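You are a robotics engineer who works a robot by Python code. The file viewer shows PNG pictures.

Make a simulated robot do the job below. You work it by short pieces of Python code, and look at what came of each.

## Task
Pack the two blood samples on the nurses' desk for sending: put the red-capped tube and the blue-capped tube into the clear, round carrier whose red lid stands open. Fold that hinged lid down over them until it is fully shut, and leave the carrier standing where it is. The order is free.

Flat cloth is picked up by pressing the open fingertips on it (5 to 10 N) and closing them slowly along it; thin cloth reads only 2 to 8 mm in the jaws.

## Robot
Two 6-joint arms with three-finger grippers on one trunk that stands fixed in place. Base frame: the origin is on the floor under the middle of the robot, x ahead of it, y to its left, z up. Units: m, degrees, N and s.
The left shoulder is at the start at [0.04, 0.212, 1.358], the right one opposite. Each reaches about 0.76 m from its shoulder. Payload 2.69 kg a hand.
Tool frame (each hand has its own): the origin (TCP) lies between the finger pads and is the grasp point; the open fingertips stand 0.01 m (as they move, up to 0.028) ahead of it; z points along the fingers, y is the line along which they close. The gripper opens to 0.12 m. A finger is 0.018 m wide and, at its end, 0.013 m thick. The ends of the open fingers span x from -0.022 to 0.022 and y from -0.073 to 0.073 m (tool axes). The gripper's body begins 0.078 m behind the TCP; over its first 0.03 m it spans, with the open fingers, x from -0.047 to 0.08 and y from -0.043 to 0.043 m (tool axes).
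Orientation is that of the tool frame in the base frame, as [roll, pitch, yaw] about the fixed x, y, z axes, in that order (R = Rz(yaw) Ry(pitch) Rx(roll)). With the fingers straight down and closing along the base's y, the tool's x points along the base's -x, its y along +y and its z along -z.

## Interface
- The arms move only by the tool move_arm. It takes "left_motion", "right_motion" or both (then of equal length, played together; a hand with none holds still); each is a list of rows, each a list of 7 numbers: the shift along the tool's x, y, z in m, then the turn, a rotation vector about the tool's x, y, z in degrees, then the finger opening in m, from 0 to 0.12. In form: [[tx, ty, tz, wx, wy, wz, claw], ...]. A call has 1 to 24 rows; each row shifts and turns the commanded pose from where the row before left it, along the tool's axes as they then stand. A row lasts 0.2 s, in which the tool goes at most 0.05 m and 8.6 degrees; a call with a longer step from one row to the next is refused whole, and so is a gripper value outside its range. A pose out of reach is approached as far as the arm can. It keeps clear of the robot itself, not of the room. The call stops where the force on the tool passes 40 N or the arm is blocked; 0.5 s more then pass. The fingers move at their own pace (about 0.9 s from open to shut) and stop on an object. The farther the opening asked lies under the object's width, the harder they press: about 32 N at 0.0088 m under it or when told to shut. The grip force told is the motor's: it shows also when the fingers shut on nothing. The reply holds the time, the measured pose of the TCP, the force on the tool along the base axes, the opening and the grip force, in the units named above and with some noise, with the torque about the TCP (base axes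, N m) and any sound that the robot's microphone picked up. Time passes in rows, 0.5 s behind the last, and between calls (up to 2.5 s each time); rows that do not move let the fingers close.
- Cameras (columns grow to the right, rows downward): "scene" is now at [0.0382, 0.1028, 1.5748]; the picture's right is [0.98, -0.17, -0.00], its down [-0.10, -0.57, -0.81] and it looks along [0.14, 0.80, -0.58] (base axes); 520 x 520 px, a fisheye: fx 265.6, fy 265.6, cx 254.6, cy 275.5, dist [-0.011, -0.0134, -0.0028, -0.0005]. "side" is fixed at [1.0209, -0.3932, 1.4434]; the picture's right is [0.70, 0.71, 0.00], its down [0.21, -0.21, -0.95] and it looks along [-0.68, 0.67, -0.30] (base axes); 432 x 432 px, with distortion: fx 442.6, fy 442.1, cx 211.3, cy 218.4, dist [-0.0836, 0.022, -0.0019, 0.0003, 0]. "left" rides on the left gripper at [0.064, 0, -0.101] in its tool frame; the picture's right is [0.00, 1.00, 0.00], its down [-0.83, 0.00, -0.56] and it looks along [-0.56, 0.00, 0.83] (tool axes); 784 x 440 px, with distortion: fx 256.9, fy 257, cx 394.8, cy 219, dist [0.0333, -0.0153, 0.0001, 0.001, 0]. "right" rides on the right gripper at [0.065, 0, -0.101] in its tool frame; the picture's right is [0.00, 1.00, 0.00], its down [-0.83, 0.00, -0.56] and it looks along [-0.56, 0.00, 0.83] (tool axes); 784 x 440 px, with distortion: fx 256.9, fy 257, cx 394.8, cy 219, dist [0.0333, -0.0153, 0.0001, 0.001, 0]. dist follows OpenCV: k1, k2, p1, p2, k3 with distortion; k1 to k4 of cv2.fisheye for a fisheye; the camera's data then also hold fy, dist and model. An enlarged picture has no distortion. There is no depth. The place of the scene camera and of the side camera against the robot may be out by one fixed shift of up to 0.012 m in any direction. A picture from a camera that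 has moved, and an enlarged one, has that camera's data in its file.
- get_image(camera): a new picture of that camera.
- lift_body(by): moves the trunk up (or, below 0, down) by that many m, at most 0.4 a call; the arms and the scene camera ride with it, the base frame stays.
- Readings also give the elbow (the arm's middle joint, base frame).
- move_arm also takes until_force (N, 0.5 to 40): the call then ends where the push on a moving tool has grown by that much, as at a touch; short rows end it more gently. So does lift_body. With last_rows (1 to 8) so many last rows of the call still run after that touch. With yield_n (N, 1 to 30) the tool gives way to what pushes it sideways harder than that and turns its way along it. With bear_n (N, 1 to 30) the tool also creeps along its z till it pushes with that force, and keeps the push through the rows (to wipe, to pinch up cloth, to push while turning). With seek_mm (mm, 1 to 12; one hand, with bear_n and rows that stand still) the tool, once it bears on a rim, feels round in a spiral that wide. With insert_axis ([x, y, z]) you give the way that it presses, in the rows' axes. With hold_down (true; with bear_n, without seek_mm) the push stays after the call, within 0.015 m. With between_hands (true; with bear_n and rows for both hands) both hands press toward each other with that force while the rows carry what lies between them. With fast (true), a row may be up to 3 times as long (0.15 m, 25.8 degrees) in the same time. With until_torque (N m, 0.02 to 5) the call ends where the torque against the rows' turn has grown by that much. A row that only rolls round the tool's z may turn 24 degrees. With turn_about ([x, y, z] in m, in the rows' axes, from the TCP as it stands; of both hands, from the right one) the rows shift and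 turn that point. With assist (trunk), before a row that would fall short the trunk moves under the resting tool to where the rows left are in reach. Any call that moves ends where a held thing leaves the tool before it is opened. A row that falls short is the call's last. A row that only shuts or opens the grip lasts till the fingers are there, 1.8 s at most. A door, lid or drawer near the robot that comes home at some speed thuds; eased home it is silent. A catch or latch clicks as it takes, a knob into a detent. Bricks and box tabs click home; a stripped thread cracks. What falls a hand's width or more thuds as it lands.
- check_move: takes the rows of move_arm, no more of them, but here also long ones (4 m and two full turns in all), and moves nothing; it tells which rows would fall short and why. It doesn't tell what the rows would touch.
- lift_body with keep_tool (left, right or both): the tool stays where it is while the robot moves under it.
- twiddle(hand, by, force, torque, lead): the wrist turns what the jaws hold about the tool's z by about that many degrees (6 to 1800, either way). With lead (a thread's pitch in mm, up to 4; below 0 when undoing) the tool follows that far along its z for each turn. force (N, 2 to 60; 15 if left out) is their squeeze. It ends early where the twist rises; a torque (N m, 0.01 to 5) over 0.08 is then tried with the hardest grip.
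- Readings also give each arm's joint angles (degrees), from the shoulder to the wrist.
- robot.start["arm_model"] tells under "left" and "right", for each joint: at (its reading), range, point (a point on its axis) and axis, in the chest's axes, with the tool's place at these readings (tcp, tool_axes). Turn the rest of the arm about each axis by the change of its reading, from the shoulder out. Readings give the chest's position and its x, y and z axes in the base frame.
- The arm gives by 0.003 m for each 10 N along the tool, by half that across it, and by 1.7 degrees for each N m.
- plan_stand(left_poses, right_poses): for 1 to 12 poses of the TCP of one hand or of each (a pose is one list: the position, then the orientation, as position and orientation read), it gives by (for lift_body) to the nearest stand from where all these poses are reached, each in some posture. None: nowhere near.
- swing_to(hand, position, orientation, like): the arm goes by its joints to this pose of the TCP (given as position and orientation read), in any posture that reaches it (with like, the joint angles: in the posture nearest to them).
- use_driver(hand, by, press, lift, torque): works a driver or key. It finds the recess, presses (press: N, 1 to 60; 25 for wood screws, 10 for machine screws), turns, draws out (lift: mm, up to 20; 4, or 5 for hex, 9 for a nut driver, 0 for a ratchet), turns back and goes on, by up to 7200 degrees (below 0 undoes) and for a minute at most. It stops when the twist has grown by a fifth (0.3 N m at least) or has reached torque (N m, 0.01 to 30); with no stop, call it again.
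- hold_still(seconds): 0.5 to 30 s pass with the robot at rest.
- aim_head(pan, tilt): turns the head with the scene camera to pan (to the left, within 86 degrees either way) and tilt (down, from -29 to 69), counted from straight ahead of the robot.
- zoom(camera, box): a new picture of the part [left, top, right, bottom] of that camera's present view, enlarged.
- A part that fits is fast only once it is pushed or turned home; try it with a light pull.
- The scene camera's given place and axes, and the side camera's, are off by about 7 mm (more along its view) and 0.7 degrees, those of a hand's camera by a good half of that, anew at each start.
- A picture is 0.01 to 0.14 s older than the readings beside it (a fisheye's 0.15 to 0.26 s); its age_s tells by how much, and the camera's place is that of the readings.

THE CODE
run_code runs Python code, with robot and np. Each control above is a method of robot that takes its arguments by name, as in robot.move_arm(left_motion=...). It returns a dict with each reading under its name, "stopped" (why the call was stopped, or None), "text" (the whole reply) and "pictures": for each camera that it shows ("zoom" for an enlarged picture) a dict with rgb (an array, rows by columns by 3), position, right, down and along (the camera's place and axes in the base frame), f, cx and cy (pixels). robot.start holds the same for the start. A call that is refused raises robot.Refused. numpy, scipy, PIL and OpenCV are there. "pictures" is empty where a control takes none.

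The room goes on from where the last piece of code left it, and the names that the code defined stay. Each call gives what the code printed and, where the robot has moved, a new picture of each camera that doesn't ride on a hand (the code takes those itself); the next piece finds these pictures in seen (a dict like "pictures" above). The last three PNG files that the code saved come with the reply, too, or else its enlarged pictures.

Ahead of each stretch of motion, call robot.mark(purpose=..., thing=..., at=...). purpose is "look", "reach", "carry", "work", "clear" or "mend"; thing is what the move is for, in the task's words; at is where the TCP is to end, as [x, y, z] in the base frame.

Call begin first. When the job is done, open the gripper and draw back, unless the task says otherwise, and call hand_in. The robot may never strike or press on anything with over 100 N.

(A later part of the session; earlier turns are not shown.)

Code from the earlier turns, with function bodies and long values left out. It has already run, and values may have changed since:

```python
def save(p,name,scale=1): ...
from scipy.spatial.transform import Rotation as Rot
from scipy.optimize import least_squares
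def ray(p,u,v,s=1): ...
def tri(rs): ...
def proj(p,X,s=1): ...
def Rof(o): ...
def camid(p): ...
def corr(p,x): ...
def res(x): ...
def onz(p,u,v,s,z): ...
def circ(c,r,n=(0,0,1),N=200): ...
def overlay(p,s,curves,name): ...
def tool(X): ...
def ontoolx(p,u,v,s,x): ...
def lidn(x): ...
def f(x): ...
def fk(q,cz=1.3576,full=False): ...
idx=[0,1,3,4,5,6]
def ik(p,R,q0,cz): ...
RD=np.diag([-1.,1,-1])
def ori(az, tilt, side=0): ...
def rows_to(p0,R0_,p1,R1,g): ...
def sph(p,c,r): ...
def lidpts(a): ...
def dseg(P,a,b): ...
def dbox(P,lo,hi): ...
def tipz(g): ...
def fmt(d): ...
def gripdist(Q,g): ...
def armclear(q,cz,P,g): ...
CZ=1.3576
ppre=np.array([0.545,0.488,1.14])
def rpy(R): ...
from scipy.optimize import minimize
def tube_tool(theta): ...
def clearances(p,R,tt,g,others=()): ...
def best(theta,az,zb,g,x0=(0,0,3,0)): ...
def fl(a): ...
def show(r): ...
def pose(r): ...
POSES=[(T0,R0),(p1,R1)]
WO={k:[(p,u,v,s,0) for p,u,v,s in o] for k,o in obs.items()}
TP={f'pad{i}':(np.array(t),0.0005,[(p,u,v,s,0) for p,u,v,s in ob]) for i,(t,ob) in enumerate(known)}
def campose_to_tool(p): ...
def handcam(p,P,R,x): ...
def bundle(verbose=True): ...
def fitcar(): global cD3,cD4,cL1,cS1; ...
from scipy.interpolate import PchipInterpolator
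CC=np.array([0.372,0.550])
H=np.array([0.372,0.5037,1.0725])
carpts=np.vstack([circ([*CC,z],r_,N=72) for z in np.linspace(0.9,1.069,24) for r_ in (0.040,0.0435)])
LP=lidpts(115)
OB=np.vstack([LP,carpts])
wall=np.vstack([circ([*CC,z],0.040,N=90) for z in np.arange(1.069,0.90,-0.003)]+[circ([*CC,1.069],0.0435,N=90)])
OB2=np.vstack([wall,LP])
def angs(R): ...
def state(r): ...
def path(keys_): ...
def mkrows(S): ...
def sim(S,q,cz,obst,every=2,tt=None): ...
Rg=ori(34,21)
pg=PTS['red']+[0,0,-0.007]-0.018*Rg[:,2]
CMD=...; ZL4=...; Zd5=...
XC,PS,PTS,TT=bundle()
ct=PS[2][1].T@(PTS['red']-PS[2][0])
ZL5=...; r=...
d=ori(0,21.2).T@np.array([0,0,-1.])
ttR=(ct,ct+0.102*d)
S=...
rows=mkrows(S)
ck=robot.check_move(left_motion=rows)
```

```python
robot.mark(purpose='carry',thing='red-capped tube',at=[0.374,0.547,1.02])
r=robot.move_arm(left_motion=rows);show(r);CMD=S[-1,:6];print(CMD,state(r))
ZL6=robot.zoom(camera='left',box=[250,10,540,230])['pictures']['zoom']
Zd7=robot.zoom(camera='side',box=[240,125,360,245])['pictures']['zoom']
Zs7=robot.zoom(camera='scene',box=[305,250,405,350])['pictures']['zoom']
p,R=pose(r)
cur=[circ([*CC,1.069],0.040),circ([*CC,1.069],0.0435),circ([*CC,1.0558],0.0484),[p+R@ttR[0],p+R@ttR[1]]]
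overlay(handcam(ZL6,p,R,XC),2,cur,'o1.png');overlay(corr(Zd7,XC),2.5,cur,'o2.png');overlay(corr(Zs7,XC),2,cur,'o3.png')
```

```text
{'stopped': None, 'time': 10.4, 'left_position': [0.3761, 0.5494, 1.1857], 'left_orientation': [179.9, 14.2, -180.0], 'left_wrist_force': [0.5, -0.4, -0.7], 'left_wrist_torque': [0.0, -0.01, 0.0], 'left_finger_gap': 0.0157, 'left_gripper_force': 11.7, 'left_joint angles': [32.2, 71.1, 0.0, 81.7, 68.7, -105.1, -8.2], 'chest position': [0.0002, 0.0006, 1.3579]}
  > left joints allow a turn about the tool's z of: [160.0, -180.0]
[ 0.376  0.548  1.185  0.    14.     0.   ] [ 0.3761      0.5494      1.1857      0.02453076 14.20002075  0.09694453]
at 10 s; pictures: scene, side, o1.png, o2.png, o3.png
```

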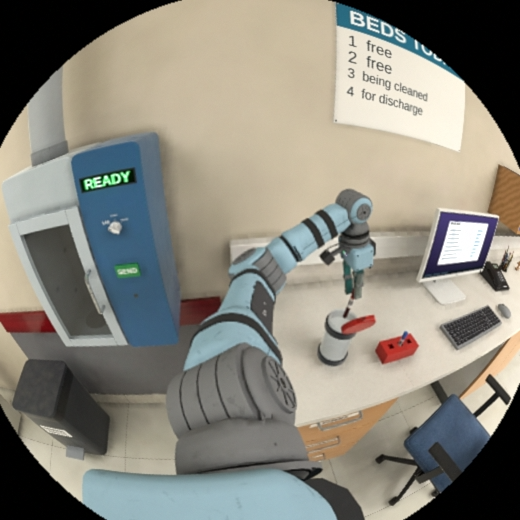

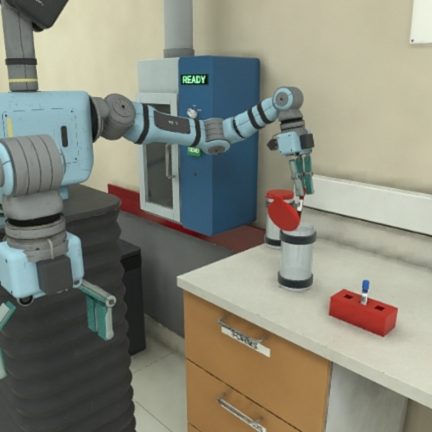

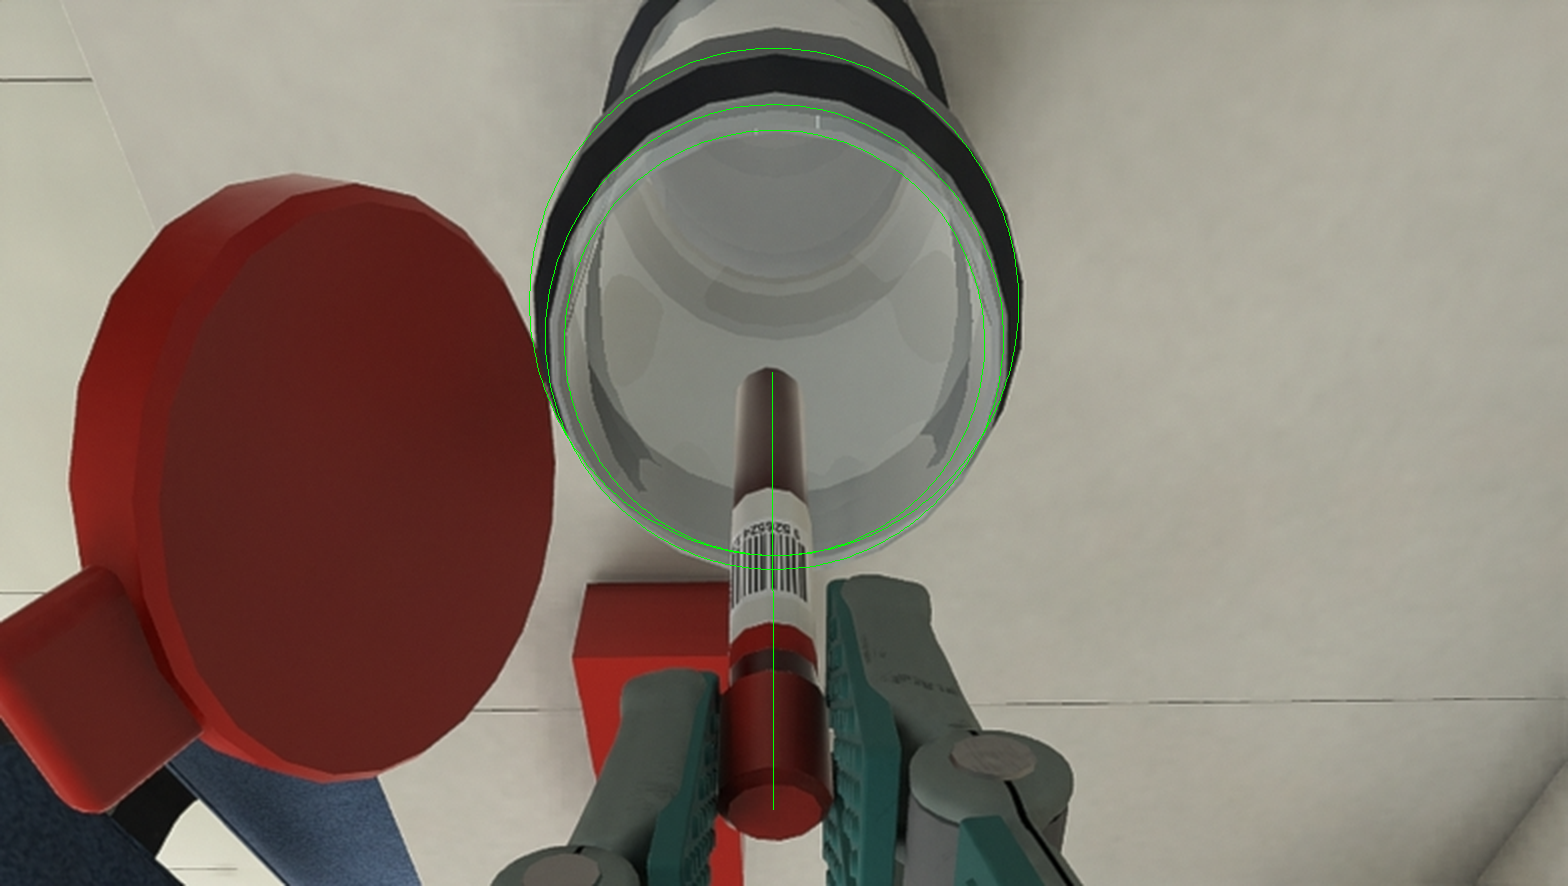

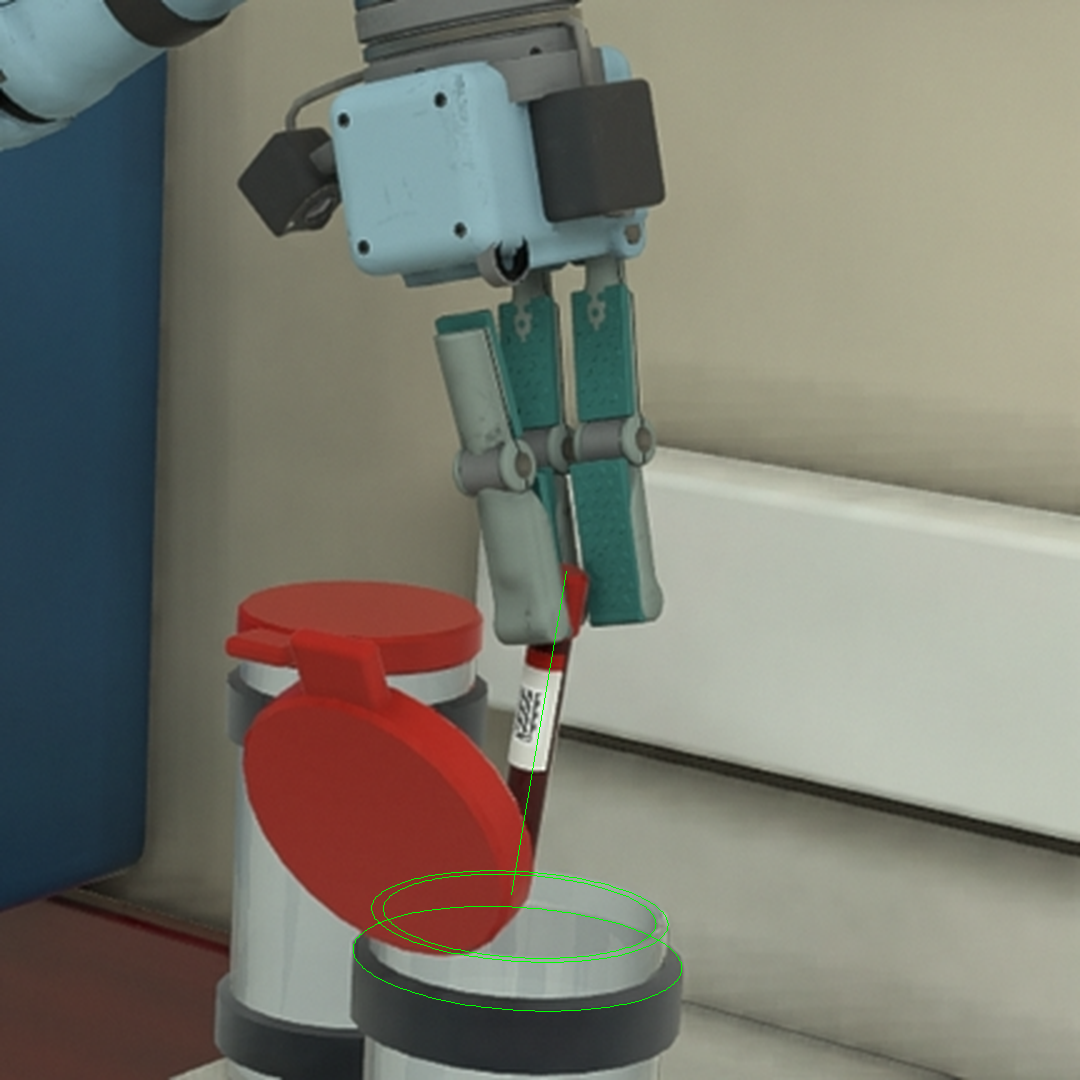

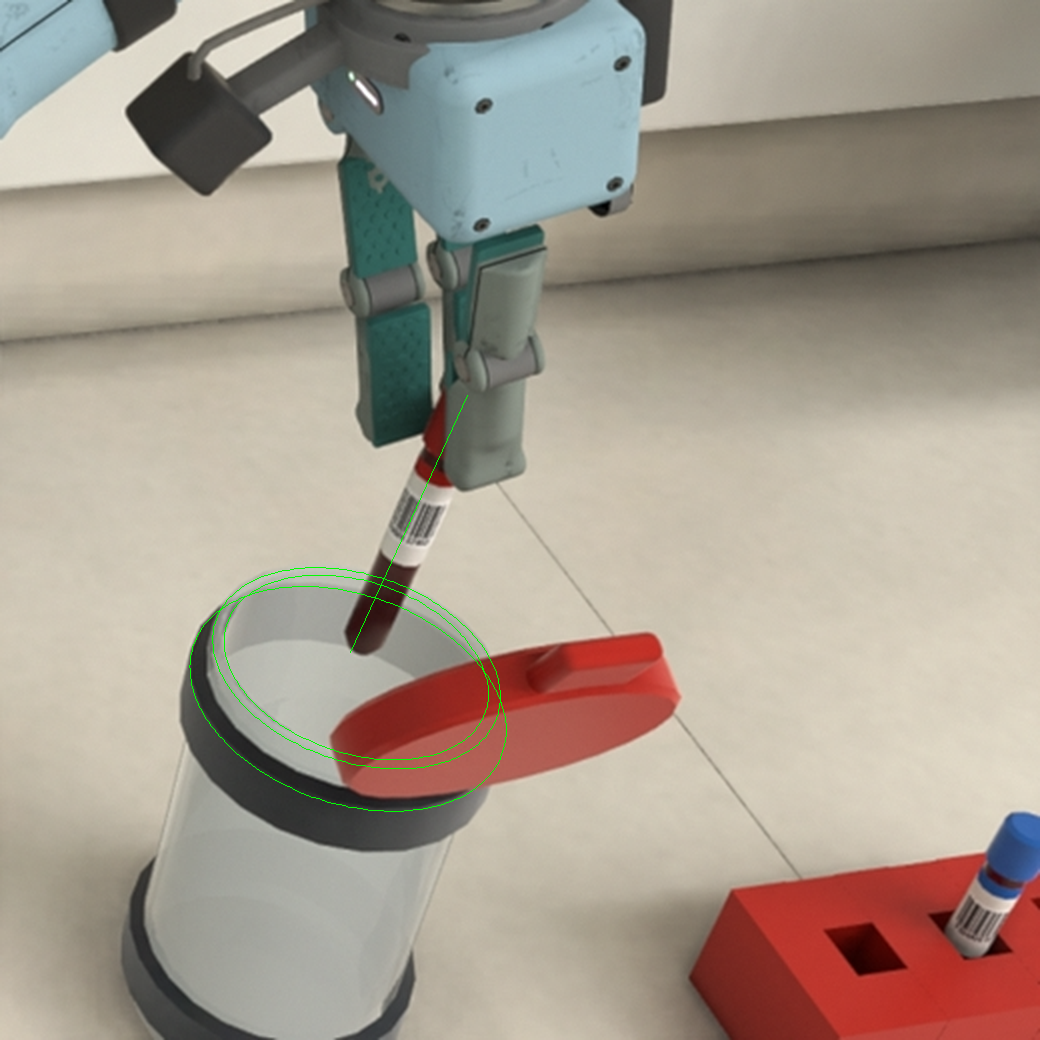

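```python
POSES.append(pose(r))
for k,uv in {'t--':(573,658),'b--':(588,584)}.items(): WO[k].append((ZL6,*uv,2,3))
for k,uv in {'s1':(343,119),'s2':(440,100),'s3':(363,246),'s4':(460,229)}.items(): TP[k][2].append((Zd7,*uv,2.5,3))
for k,uv in {'s1':(484,105),'s2':(622,63),'s3':(481,225),'s4':(614,184)}.items(): TP[k][2].append((Zs7,*uv,2,3))
XC,PS,PTS,TT=bundle();B=fitcar()
p,R=PS[3];h6=handcam(ZL6,p,R,XC);d7=corr(Zd7,XC);s7=corr(Zs7,XC)
for n,o in {'Tlink+':[(d7,436,335,2.5),(s7,481,267,2)],'Tlink-':[(d7,485,330,2.5),(s7,545,250,2)],'Akn':[(s7,349,295,2),(h6,993,757,2)],'Tkn':[(s7,465,368,2),(h6,562,870,2)],'tubeend':[(s7,362,640,2),(h6,770,398,2)]}.items():
    X,e=tri([ray(*a) for a in o]);print(n,(R.T@(X-p)).round(4),e)
def otx(c,u,v,s,x):
    o,d=ray(c,u,v,s);o=R.T@(o-p);d=R.T@d;return (o+d*(x-o[0])/d[0]).round(4)
h5=handcam(ZL5,p,R,XC)
print('A knuckle outer',otx(h5,1265,600,2,0.0215),'thumb knuckle outer',otx(h5,353,785,2,0.0085),'A tip',otx(h5,1043,320,2,0.02),'T tip',otx(h5,562,470,2,0.007))
Pb=np.array([onz(h6,u,v,2,B[2]) for u,v in [(776,54),(700,67),(853,66),(1023,288),(535,295),(1008,205),(1020,350),(1004,415)]])
s_=least_squares(lambda x:np.linalg.norm(Pb[:,:2]-x[:2],axis=1)-0.0484,[.37,.55]);print(s_.x,s_.fun.round(4))
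Pb=np.array([onz(h6,u,v,2,1.069) for u,v in [(776,112),(776,572),(1008,350),(550,350)]]);print(Pb.round(4))
```

```text
cost 15.893373639473946
[-0.   3.3  8. ] [ 0.19 -0.5  -0.06]
[1.3 0.2 3.5] [-0.13  0.28 -0.46]
[ 1.9 -3.9 -6.9] [0.11 0.11 0.2 ]
[0.7 0.4 0.3] [-0.1  -0.11  0.05]
[-0.8  0.   0.2] [ 0.03  0.04 -0.01]
[ 0.2  0.1 -0.3] [ 0.02  0.02 -0.02]
[-0.1 -0.6 -0.1] [-0.    0.06  0.01]
t-- [0.532  0.4707 0.9491] [0.0008 0.0007 0.0011]
t-+ [0.5321 0.5312 0.9489] [0.0008 0.0009 0.0012]
t+- [0.6725 0.4705 0.9491] [0.0011 0.0009 0.0011]
t++ [0.6724 0.5312 0.9492] [0.0011 0.001  0.0012]
b-- [0.5325 0.4706 0.8996] [0.001  0.0009 0.0012]
b-+ [0.5318 0.5309 0.9003] [0.0012 0.0011 0.0023]
b+- [0.6724 0.4706 0.8998] [0.0012 0.0011 0.0013]
red [0.562  0.5006 1.0036] [0.0008 0.0007 0.001 ]
blue [0.6018 0.5007 1.0036] [0.0009 0.0008 0.0009]
tab [0.3718 0.4542 1.1706] [0.0016 0.0016 0.0024]
band [0.3719 0.5501 1.0558 0.0484] [-0.4  6.   8.2  6.8 -1.6  5.8  1.4 -2.  -6.5 -2.9  0.8 -2.2 -3.9 -5.7
 -1.9 -1.3 -3.4  0.2  4.4]
Tlink+ [ 0.0085 -0.0272 -0.063 ] [0.0, 0.0]
Tlink- [-0.0086 -0.0273 -0.0623] [0.0, 0.0]
Akn [ 0.0224  0.0207 -0.0217] [0.2, 0.2]
Tkn [ 0.0095 -0.0204 -0.0218] [0.8, 0.8]
tubeend [ 0.0305 -0.0004  0.1003] [0.0, 0.0]
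A knuckle outer [ 0.0215  0.0274 -0.0248] thumb knuckle outer [ 0.0085 -0.0275 -0.0245] A tip [0.02   0.0206 0.0235] T tip [ 0.007  -0.0204  0.0228]
[0.3724905  0.55083748] [-0.0001  0.0001 -0.0002 -0.0003  0.0005  0.0005 -0.0002  0.0006]
[[0.3293 0.5502 1.069 ]
 [0.4159 0.5492 1.069 ]
 [0.3676 0.5937 1.069 ]
 [0.3668 0.5071 1.069 ]]
at 10 s; pictures: none, as the robot has not moved
```

```python
def setcar(c):
    global CC,H,carpts,LP,OB,wall,OB2
    CC=np.array(c);H=np.array([c[0],c[1]-0.0463,1.073])
    carpts=np.vstack([circ([*CC,z],r_,N=72) for z in np.linspace(0.9,1.069,24) for r_ in (0.040,0.0435)])
    LP=lidpts(115);OB=np.vstack([LP,carpts])
    wall=np.vstack([circ([*CC,z],0.040,N=120) for z in np.arange(1.069,0.90,-0.003)]+[circ([*CC,1.069],0.0435,N=90)]);OB2=np.vstack([wall,LP])
setcar([0.3724,0.5505])
def gripdist(Q,g):
    body=np.minimum.reduce([dbox(Q,[-.027,-.043,-.136],[.027,.043,-.078]),dbox(Q,[-.047,-.019,-.145],[-.02,.019,-.087]),dbox(Q,[.02,-.015,-.145],[.088,.015,-.087])])
    tz=tipz(g);kz=tz-0.0495;ky=g/2+0.0126
    d=[dbox(Q,[-.022,g/2,kz],[.022,g/2+.014,tz]),dbox(Q,[-.009,-g/2-.014,kz],[.009,-g/2,tz])]
    for s,hw,r_ in ((1,.0225,.0072),(-1,.010,.0072)):
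        dd=np.hypot(Q[:,1]-s*ky,Q[:,2]-kz)-r_;dx=np.abs(Q[:,0])-hw
        d.append(np.hypot(np.maximum(dd,0),np.maximum(dx,0))+np.minimum(np.maximum(dd,dx),0))
        Q2=Q*[0,1,1];dd=dseg(Q2,np.array([0,s*ky,kz]),np.array([0,s*.030,-.081]))-0.0058;dx=np.abs(Q[:,0])-hw+.0005
        d.append(np.hypot(np.maximum(dd,0),np.maximum(dx,0))+np.minimum(np.maximum(dd,dx),0))
    return body.min(),np.min(d)
d=np.array([0.0305,-0.0004,0.1003])-ct;d/=np.linalg.norm(d);ttR=(ct,ct+0.100*d)
def best(tt,az,zb,g,extra=None):
    def pose_(x):
        R=ori(az,x[2],x[3]);return np.array([CC[0]+x[0]/1000,CC[1]+x[1]/1000,zb-(R@tt[1])[2]]),R
    def f(x):
        p,R=pose_(x);c,a,b=clearances(p,R,tt,g)
        v=np.array([c['body']-0.002,c['fing'],min(c['tube'],0.035-np.linalg.norm(b[:2]-CC))])*1000
        return np.log(np.exp(-3*v).sum())/3+0.003*x[3]**2
    s=min((minimize(f,np.array(x0,float),method='Nelder-Mead',options=dict(initial_simplex=np.array(x0,float)+np.vstack([np.zeros(4),2*np.eye(4)]),maxfev=250)) for x0 in ([0,-3,1,0],[4,-3,6,0])),key=lambda s:s.fun)
    p,R=pose_(s.x);c,a,b=clearances(p,R,tt,g);return s.x,p,R,c,a,b
def fm1(d): return {k:round(float(v)*1000,1) for k,v in d.items()}
for zb in (0.905,0.910,0.915,0.92):
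    x,p,R,c,a,b=best(ttR,0,zb,0.021)
    print(zb,x.round(1),p.round(4),fm1(c),((a[:2]-CC)*1000).round(),((b[:2]-CC)*1000).round(),fm1(clearances(p,R,ttR,0.0157)[0]))
```

```text
0.905 [ 2.6 -7.1  2.4 -3.9] [0.375  0.5434 1.0104] {'body': 4.7, 'fing': 2.5, 'tube': 5.5} [ 6. -8.] [-25. -15.] {'body': 4.7, 'fing': 3.1, 'tube': 5.5}
0.91 [ 4.7 -4.7  4.7 -1.7] [0.3771 0.5458 1.0166] {'body': 5.9, 'fing': 3.2, 'tube': 13.8} [ 9. -5.] [-19.  -8.] {'body': 5.9, 'fing': 4.1, 'tube': 13.8}
0.915 [ 4.1 -4.1  4.6 -1.1] [0.3765 0.5464 1.0216] {'body': 7.3, 'fing': 3.7, 'tube': 13.8} [ 8. -4.] [-20.  -6.] {'body': 7.3, 'fing': 4.8, 'tube': 13.8}
0.92 [ 2.2 -3.5  2.8 -0.4] [0.3746 0.547  1.0259] {'body': 8.9, 'fing': 4.2, 'tube': 9.5} [ 6. -4.] [-25.  -5.] {'body': 8.9, 'fing': 5.3, 'tube': 9.5}
at 10 s; pictures: none, as the robot has not moved
```

```python
OFF=np.array([0,0.0007,0.0004,0,0.2,0.1])  # measured minus commanded
FIN=np.array([0.3768,0.5460,1.0166,0,4.4,-1.5])
mid=np.array([0.3766,0.5464,1.058,0,4.4,-1.0])
S=path([(0,CMD,0.011),(4,np.array([0.3762,0.547,1.115,0,7.5,-0.5])-OFF,0.011),(9,mid-OFF,0.011)])
rows=mkrows(S);sim(S,r['left_joint angles'],CZ,OB2,1,ttR)
ck=robot.check_move(left_motion=rows);print(ck['text'])
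if 'every row' in ck['text']:
    robot.mark(purpose='carry',thing='red-capped tube',at=fl(FIN[:3]))
    r=robot.move_arm(left_motion=rows);show(r);CMD=S[-1,:6];print(CMD,state(r))
    ZL8=robot.zoom(camera='left',box=[170,50,620,380])['pictures']['zoom']
    Zd8=robot.zoom(camera='side',box=[250,170,340,260])['pictures']['zoom']
    p,R=pose(r);print(campose_to_tool(ZL8)[0])
    cur=[circ([*CC,1.069],0.040),circ([*CC,1.069],0.0435),circ([*CC,1.0558],0.0484),[p+R@ttR[0],p+R@ttR[1]]]
    overlay(handcam(ZL8,p,R,XC),2,cur,'o1.png');overlay(corr(Zd8,XC),2.5,cur+[[p+R@TT[k]] for k in ('s1','s2','s3','s4')],'o2.png')
```

```text
rows 9 max step 0.0233 2.3
0 [0.376 0.548 1.185] [ 0. 14.  0.] [  33.   70.   81.   68. -106.   -9.] 0.0 {'up': 216, 'fore': 189, 'wrist': 139, 'body': 97, 'fing': 52, 'tube': 30}
1 [0.376 0.548 1.177] [ 0. 13. -0.] [  33.   69.   81.   67. -106.   -9.] 0.0 {'up': 211, 'fore': 183, 'wrist': 132, 'body': 90, 'fing': 48, 'tube': 28}
2 [0.376 0.547 1.157] [ 0. 11. -0.] [  32.   67.   79.   64. -106.  -10.] 0.0 {'up': 201, 'fore': 166, 'wrist': 116, 'body': 75, 'fing': 40, 'tube': 24}
3 [0.376 0.547 1.133] [ 0.  9. -0.] [  32.   64.   77.   60. -107.  -12.] 0.0 {'up': 189, 'fore': 146, 'wrist': 98, 'body': 59, 'fing': 29, 'tube': 20}
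4 [0.376 0.546 1.115] [ 0.  7. -1.] [  31.   62.   75.   58. -106.  -14.] 0.0 {'up': 180, 'fore': 131, 'wrist': 84, 'body': 49, 'fing': 21, 'tube': 17}
5 [0.376 0.546 1.1  ] [ 0.  6. -1.] [  31.   60.   73.   56. -105.  -15.] 0.0 {'up': 175, 'fore': 120, 'wrist': 75, 'body': 40, 'fing': 9, 'tube': 16}
6 [0.376 0.546 1.084] [ 0.  6. -1.] [  30.   59.   72.   54. -104.  -16.] 0.0 {'up': 170, 'fore': 108, 'wrist': 66, 'body': 33, 'fing': 7, 'tube': 14}
7 [0.376 0.546 1.071] [ 0.  5. -1.] [  30.   57.   70.   53. -103.  -17.] 0.0 {'up': 165, 'fore': 99, 'wrist': 58, 'body': 27, 'fing': 8, 'tube': 13}
8 [0.377 0.546 1.061] [ 0.  4. -1.] [  30.   56.   69.   51. -103.  -18.] 0.0 {'up': 162, 'fore': 92, 'wrist': 53, 'body': 24, 'fing': 8, 'tube': 12}
9 [0.377 0.546 1.058] [ 0.  4. -1.] [  30.   56.   68.   51. -102.  -18.] 0.0 {'up': 161, 'fore': 89, 'wrist': 51, 'body': 22, 'fing': 8, 'tube': 12}
every row is in reach
{'stopped': None, 'time': 12.6, 'left_position': [0.3774, 0.5461, 1.058], 'left_orientation': [-179.1, 4.6, 179.9], 'left_wrist_force': [-0.2, 0.2, -0.5], 'left_wrist_torque': [0.04, 0.03, -0.01], 'left_finger_gap': 0.0157, 'left_gripper_force': 11.9, 'left_joint angles': [29.3, 56.1, 0.0, 68.4, 51.2, -102.0, -18.1], 'chest position': [0.0002, 0.0006, 1.3579]}
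  > left joints allow a turn about the tool's z of: [150.0, -190.0]
[ 0.3766  0.5457  1.0576  0.      4.2    -1.1   ] [ 0.3774      0.5461      1.058      -0.17218493  4.60056512 -0.89710075]
[0.37672749 0.5479754  1.05702465]
at 13 s; pictures: scene, side, o1.png, o2.png
```

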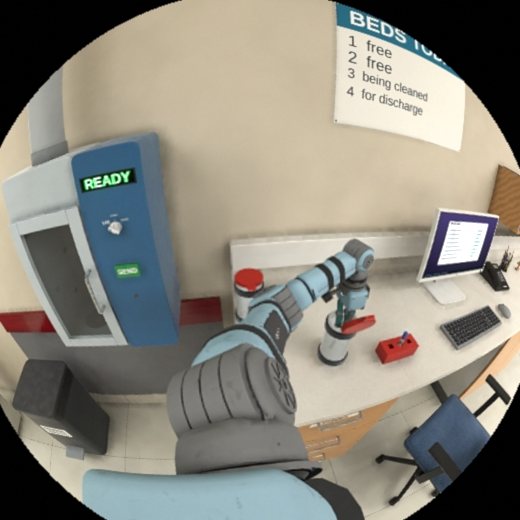

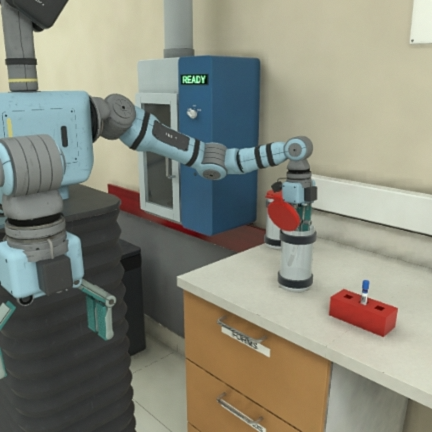

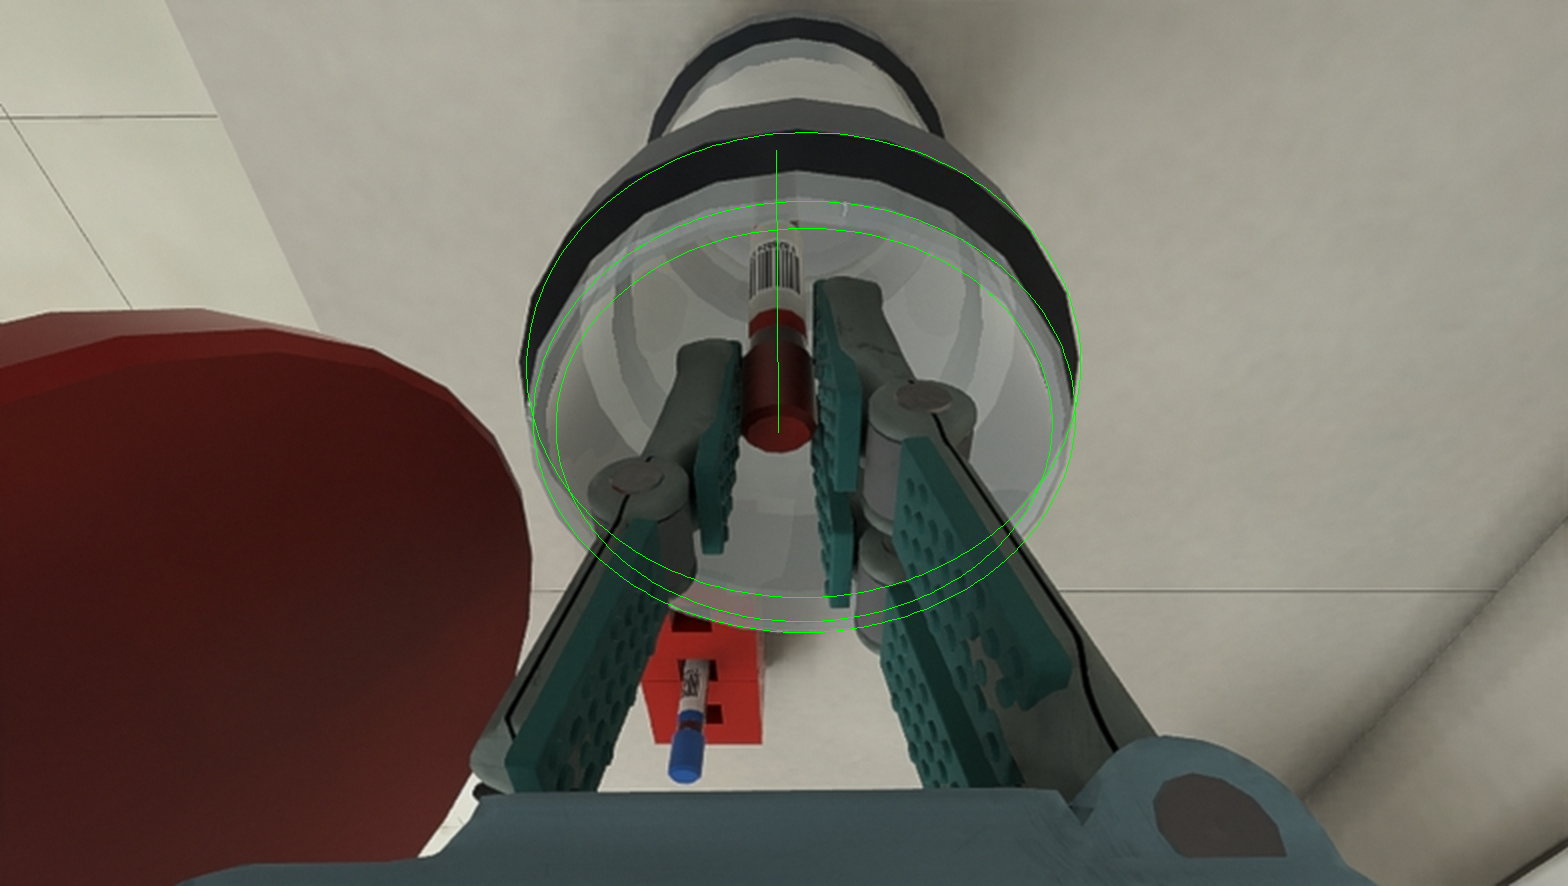

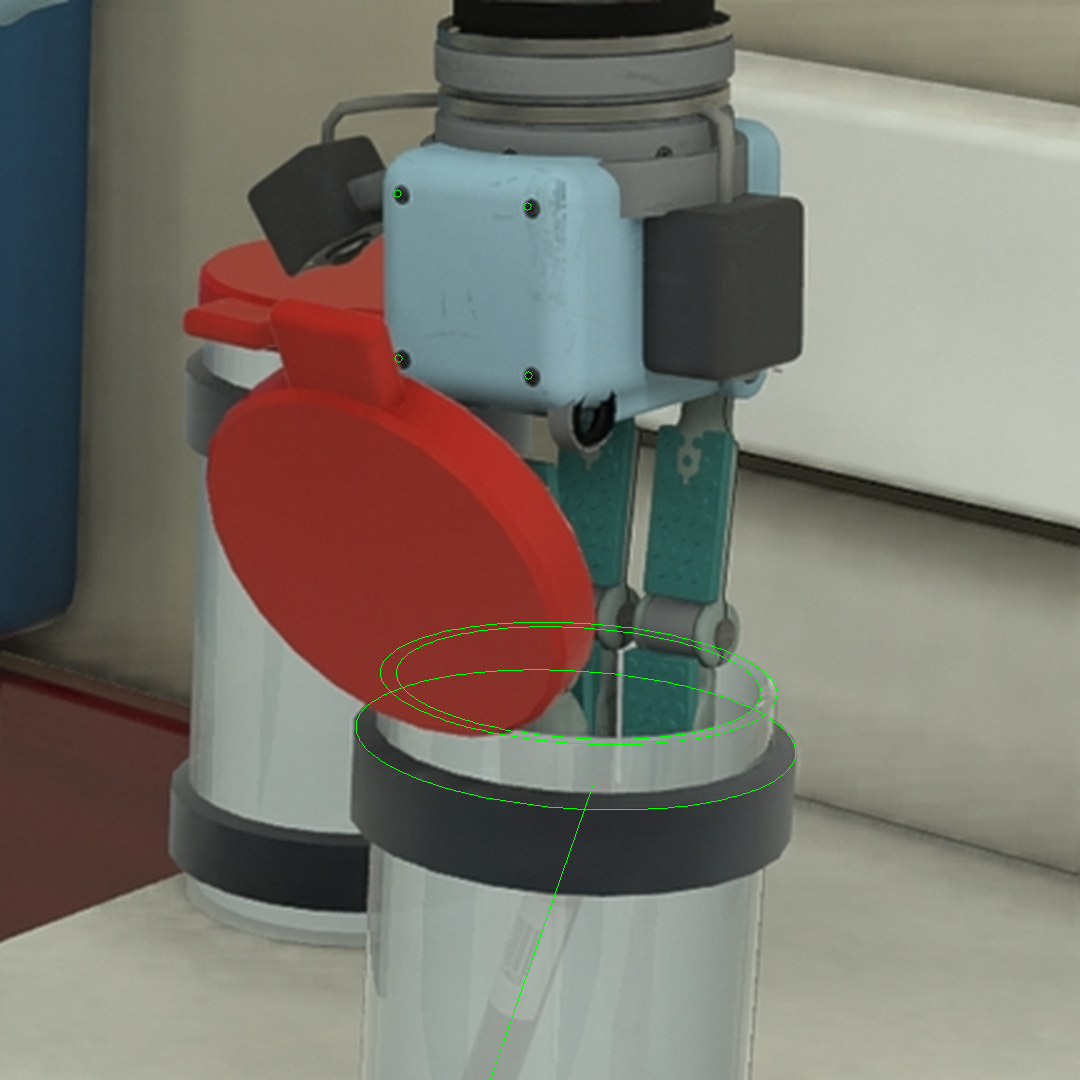

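```python
OFF=np.array([0.0005,0.0013,0.0,0,0.3,0.15])
a=CMD;b=FIN-OFF
S=np.array([[*(a+(b-a)*t),0.011] for t in np.linspace(0,1,10)])
rows=mkrows(S)
r=robot.move_arm(left_motion=rows,until_force=3.5);show(r);print(b,state(r))
CMD=S[-1,:6] if r['stopped'] is None else state(r)-OFF
def look_in(r):
    global ZL8,Zd8
    ZL8=robot.zoom(camera='left',box=[170,50,620,380])['pictures']['zoom']
    Zd8=robot.zoom(camera='side',box=[240,190,345,295])['pictures']['zoom']
    p,R=pose(r)
    cur=[circ([*CC,1.069],0.0435),circ([*CC,1.0558],0.0484)]
    overlay(handcam(ZL8,p,R,XC),2,cur,'o1.png');overlay(corr(Zd8,XC),2.5,cur+[circ([*CC,0.90],0.043)],'o2.png')
look_in(r)
```

```text
rows 9 max step 0.0046 0.1
{'stopped': None, 'time': 14.8, 'left_position': [0.3763, 0.5453, 1.0171], 'left_orientation': [-178.5, 4.3, 180.0], 'left_wrist_force': [0.7, -0.4, 0.2], 'left_wrist_torque': [0.01, 0.0, -0.02], 'left_finger_gap': 0.0157, 'left_gripper_force': 12.4, 'left_joint angles': [26.8, 53.3, 0.0, 64.3, 49.6, -96.6, -20.4], 'chest position': [0.0005, 0.0005, 1.3579]}
  > left joints allow a turn about the tool's z of: [150.0, -190.0]
[ 0.3763  0.5447  1.0166  0.      4.1    -1.65  ] [ 0.3763      0.5453      1.0171     -0.11249365  4.30146848 -1.49577674]
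at 15 s; pictures: scene, side, o1.png, o2.png
```

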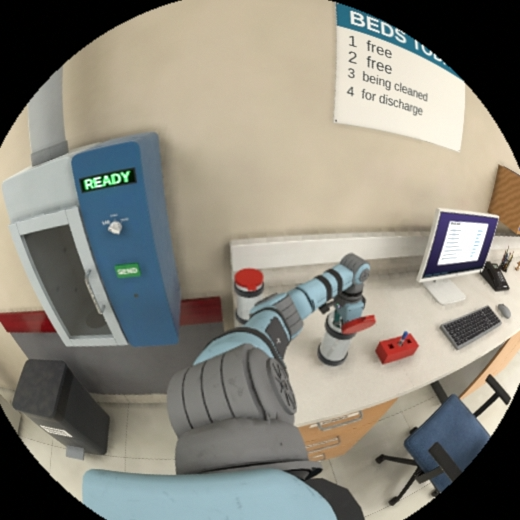

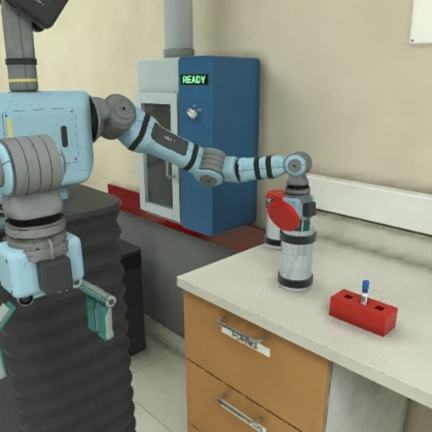

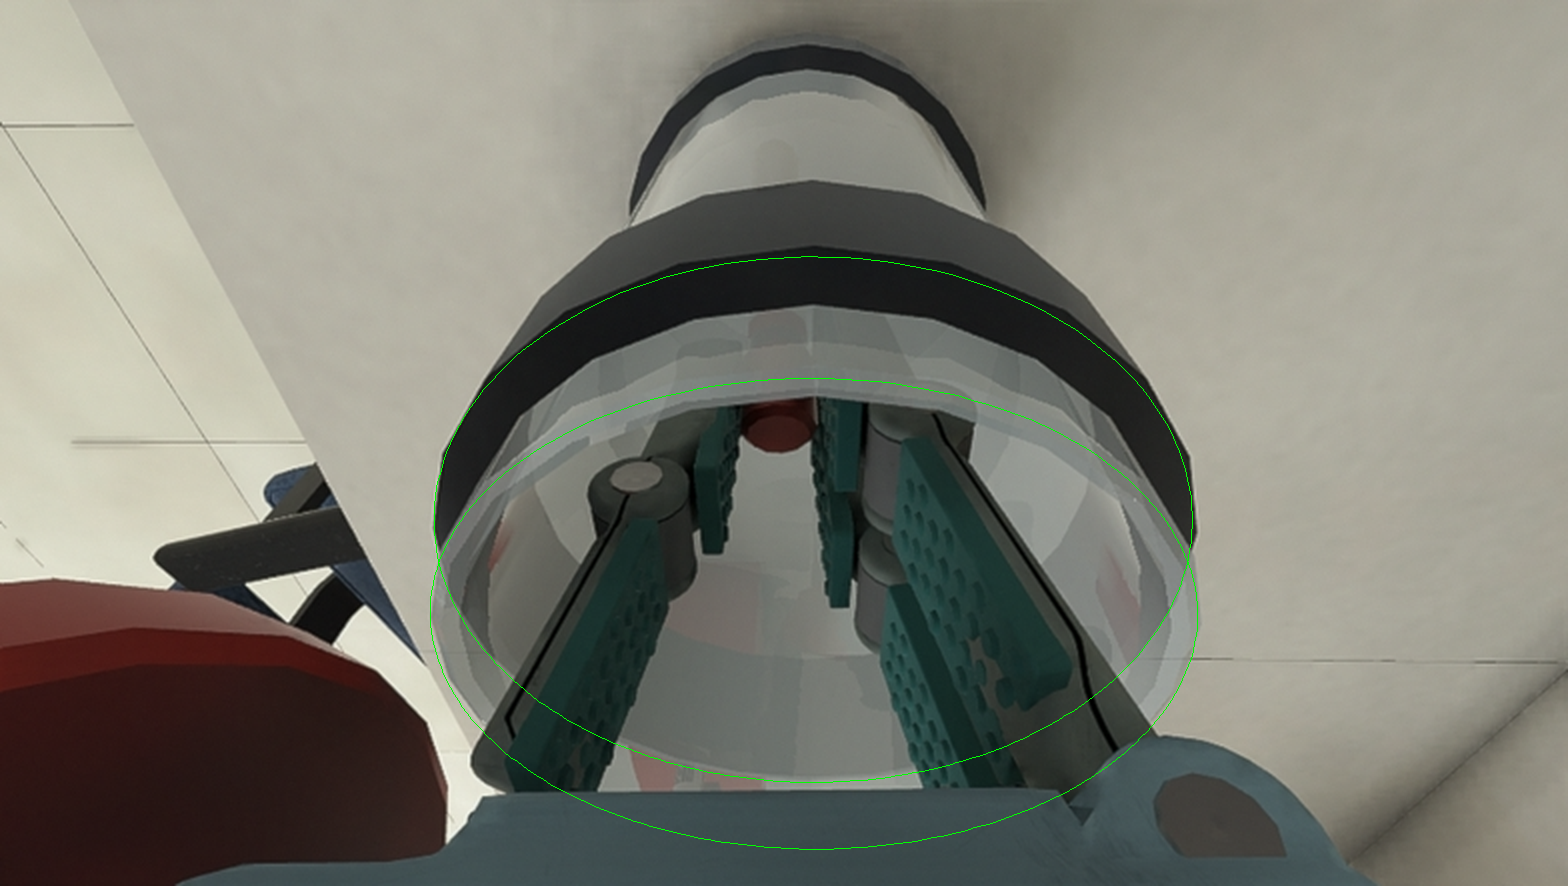

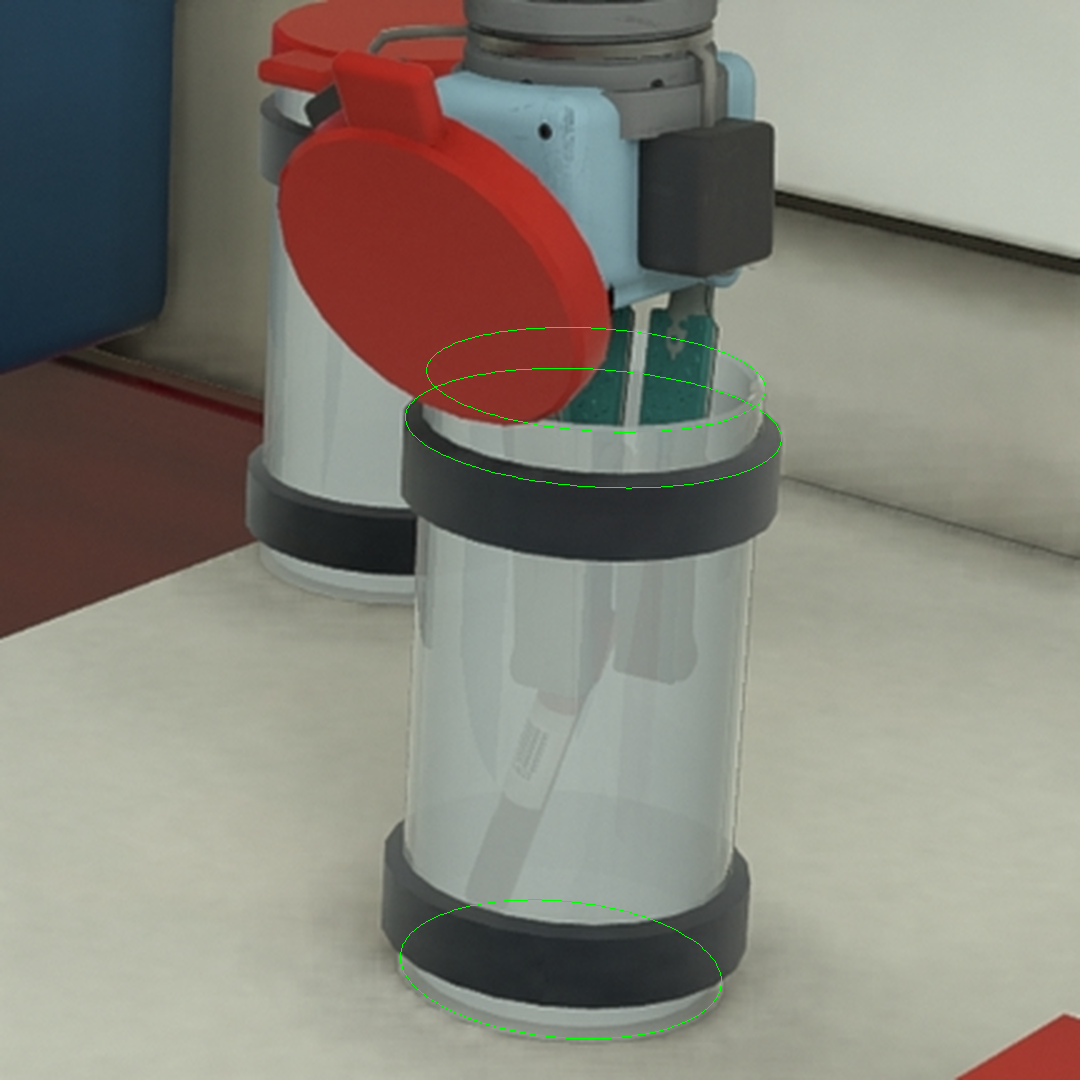

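```python
robot.mark(purpose='clear',thing='red-capped tube',at=[0.377,0.546,1.12])
r=robot.move_arm(left_motion=[[0,0,0,0,0,0,0.0215]]);show(r)
look_in(r)
```

```text
{'stopped': None, 'time': 15.4, 'left_position': [0.3763, 0.5451, 1.0187], 'left_orientation': [-178.5, 4.3, 180.0], 'left_wrist_force': [0.2, -0.6, 0.3], 'left_wrist_torque': [0.0, 0.0, -0.01], 'left_finger_gap': 0.0219, 'left_gripper_force': 0.2, 'left_joint angles': [26.9, 53.3, 0.0, 64.3, 49.6, -96.7, -20.5], 'chest position': [0.0004, 0.0005, 1.3579]}
  > left joints allow a turn about the tool's z of: [150.0, -190.0]
at 15 s; pictures: scene, side, o1.png, o2.png
```

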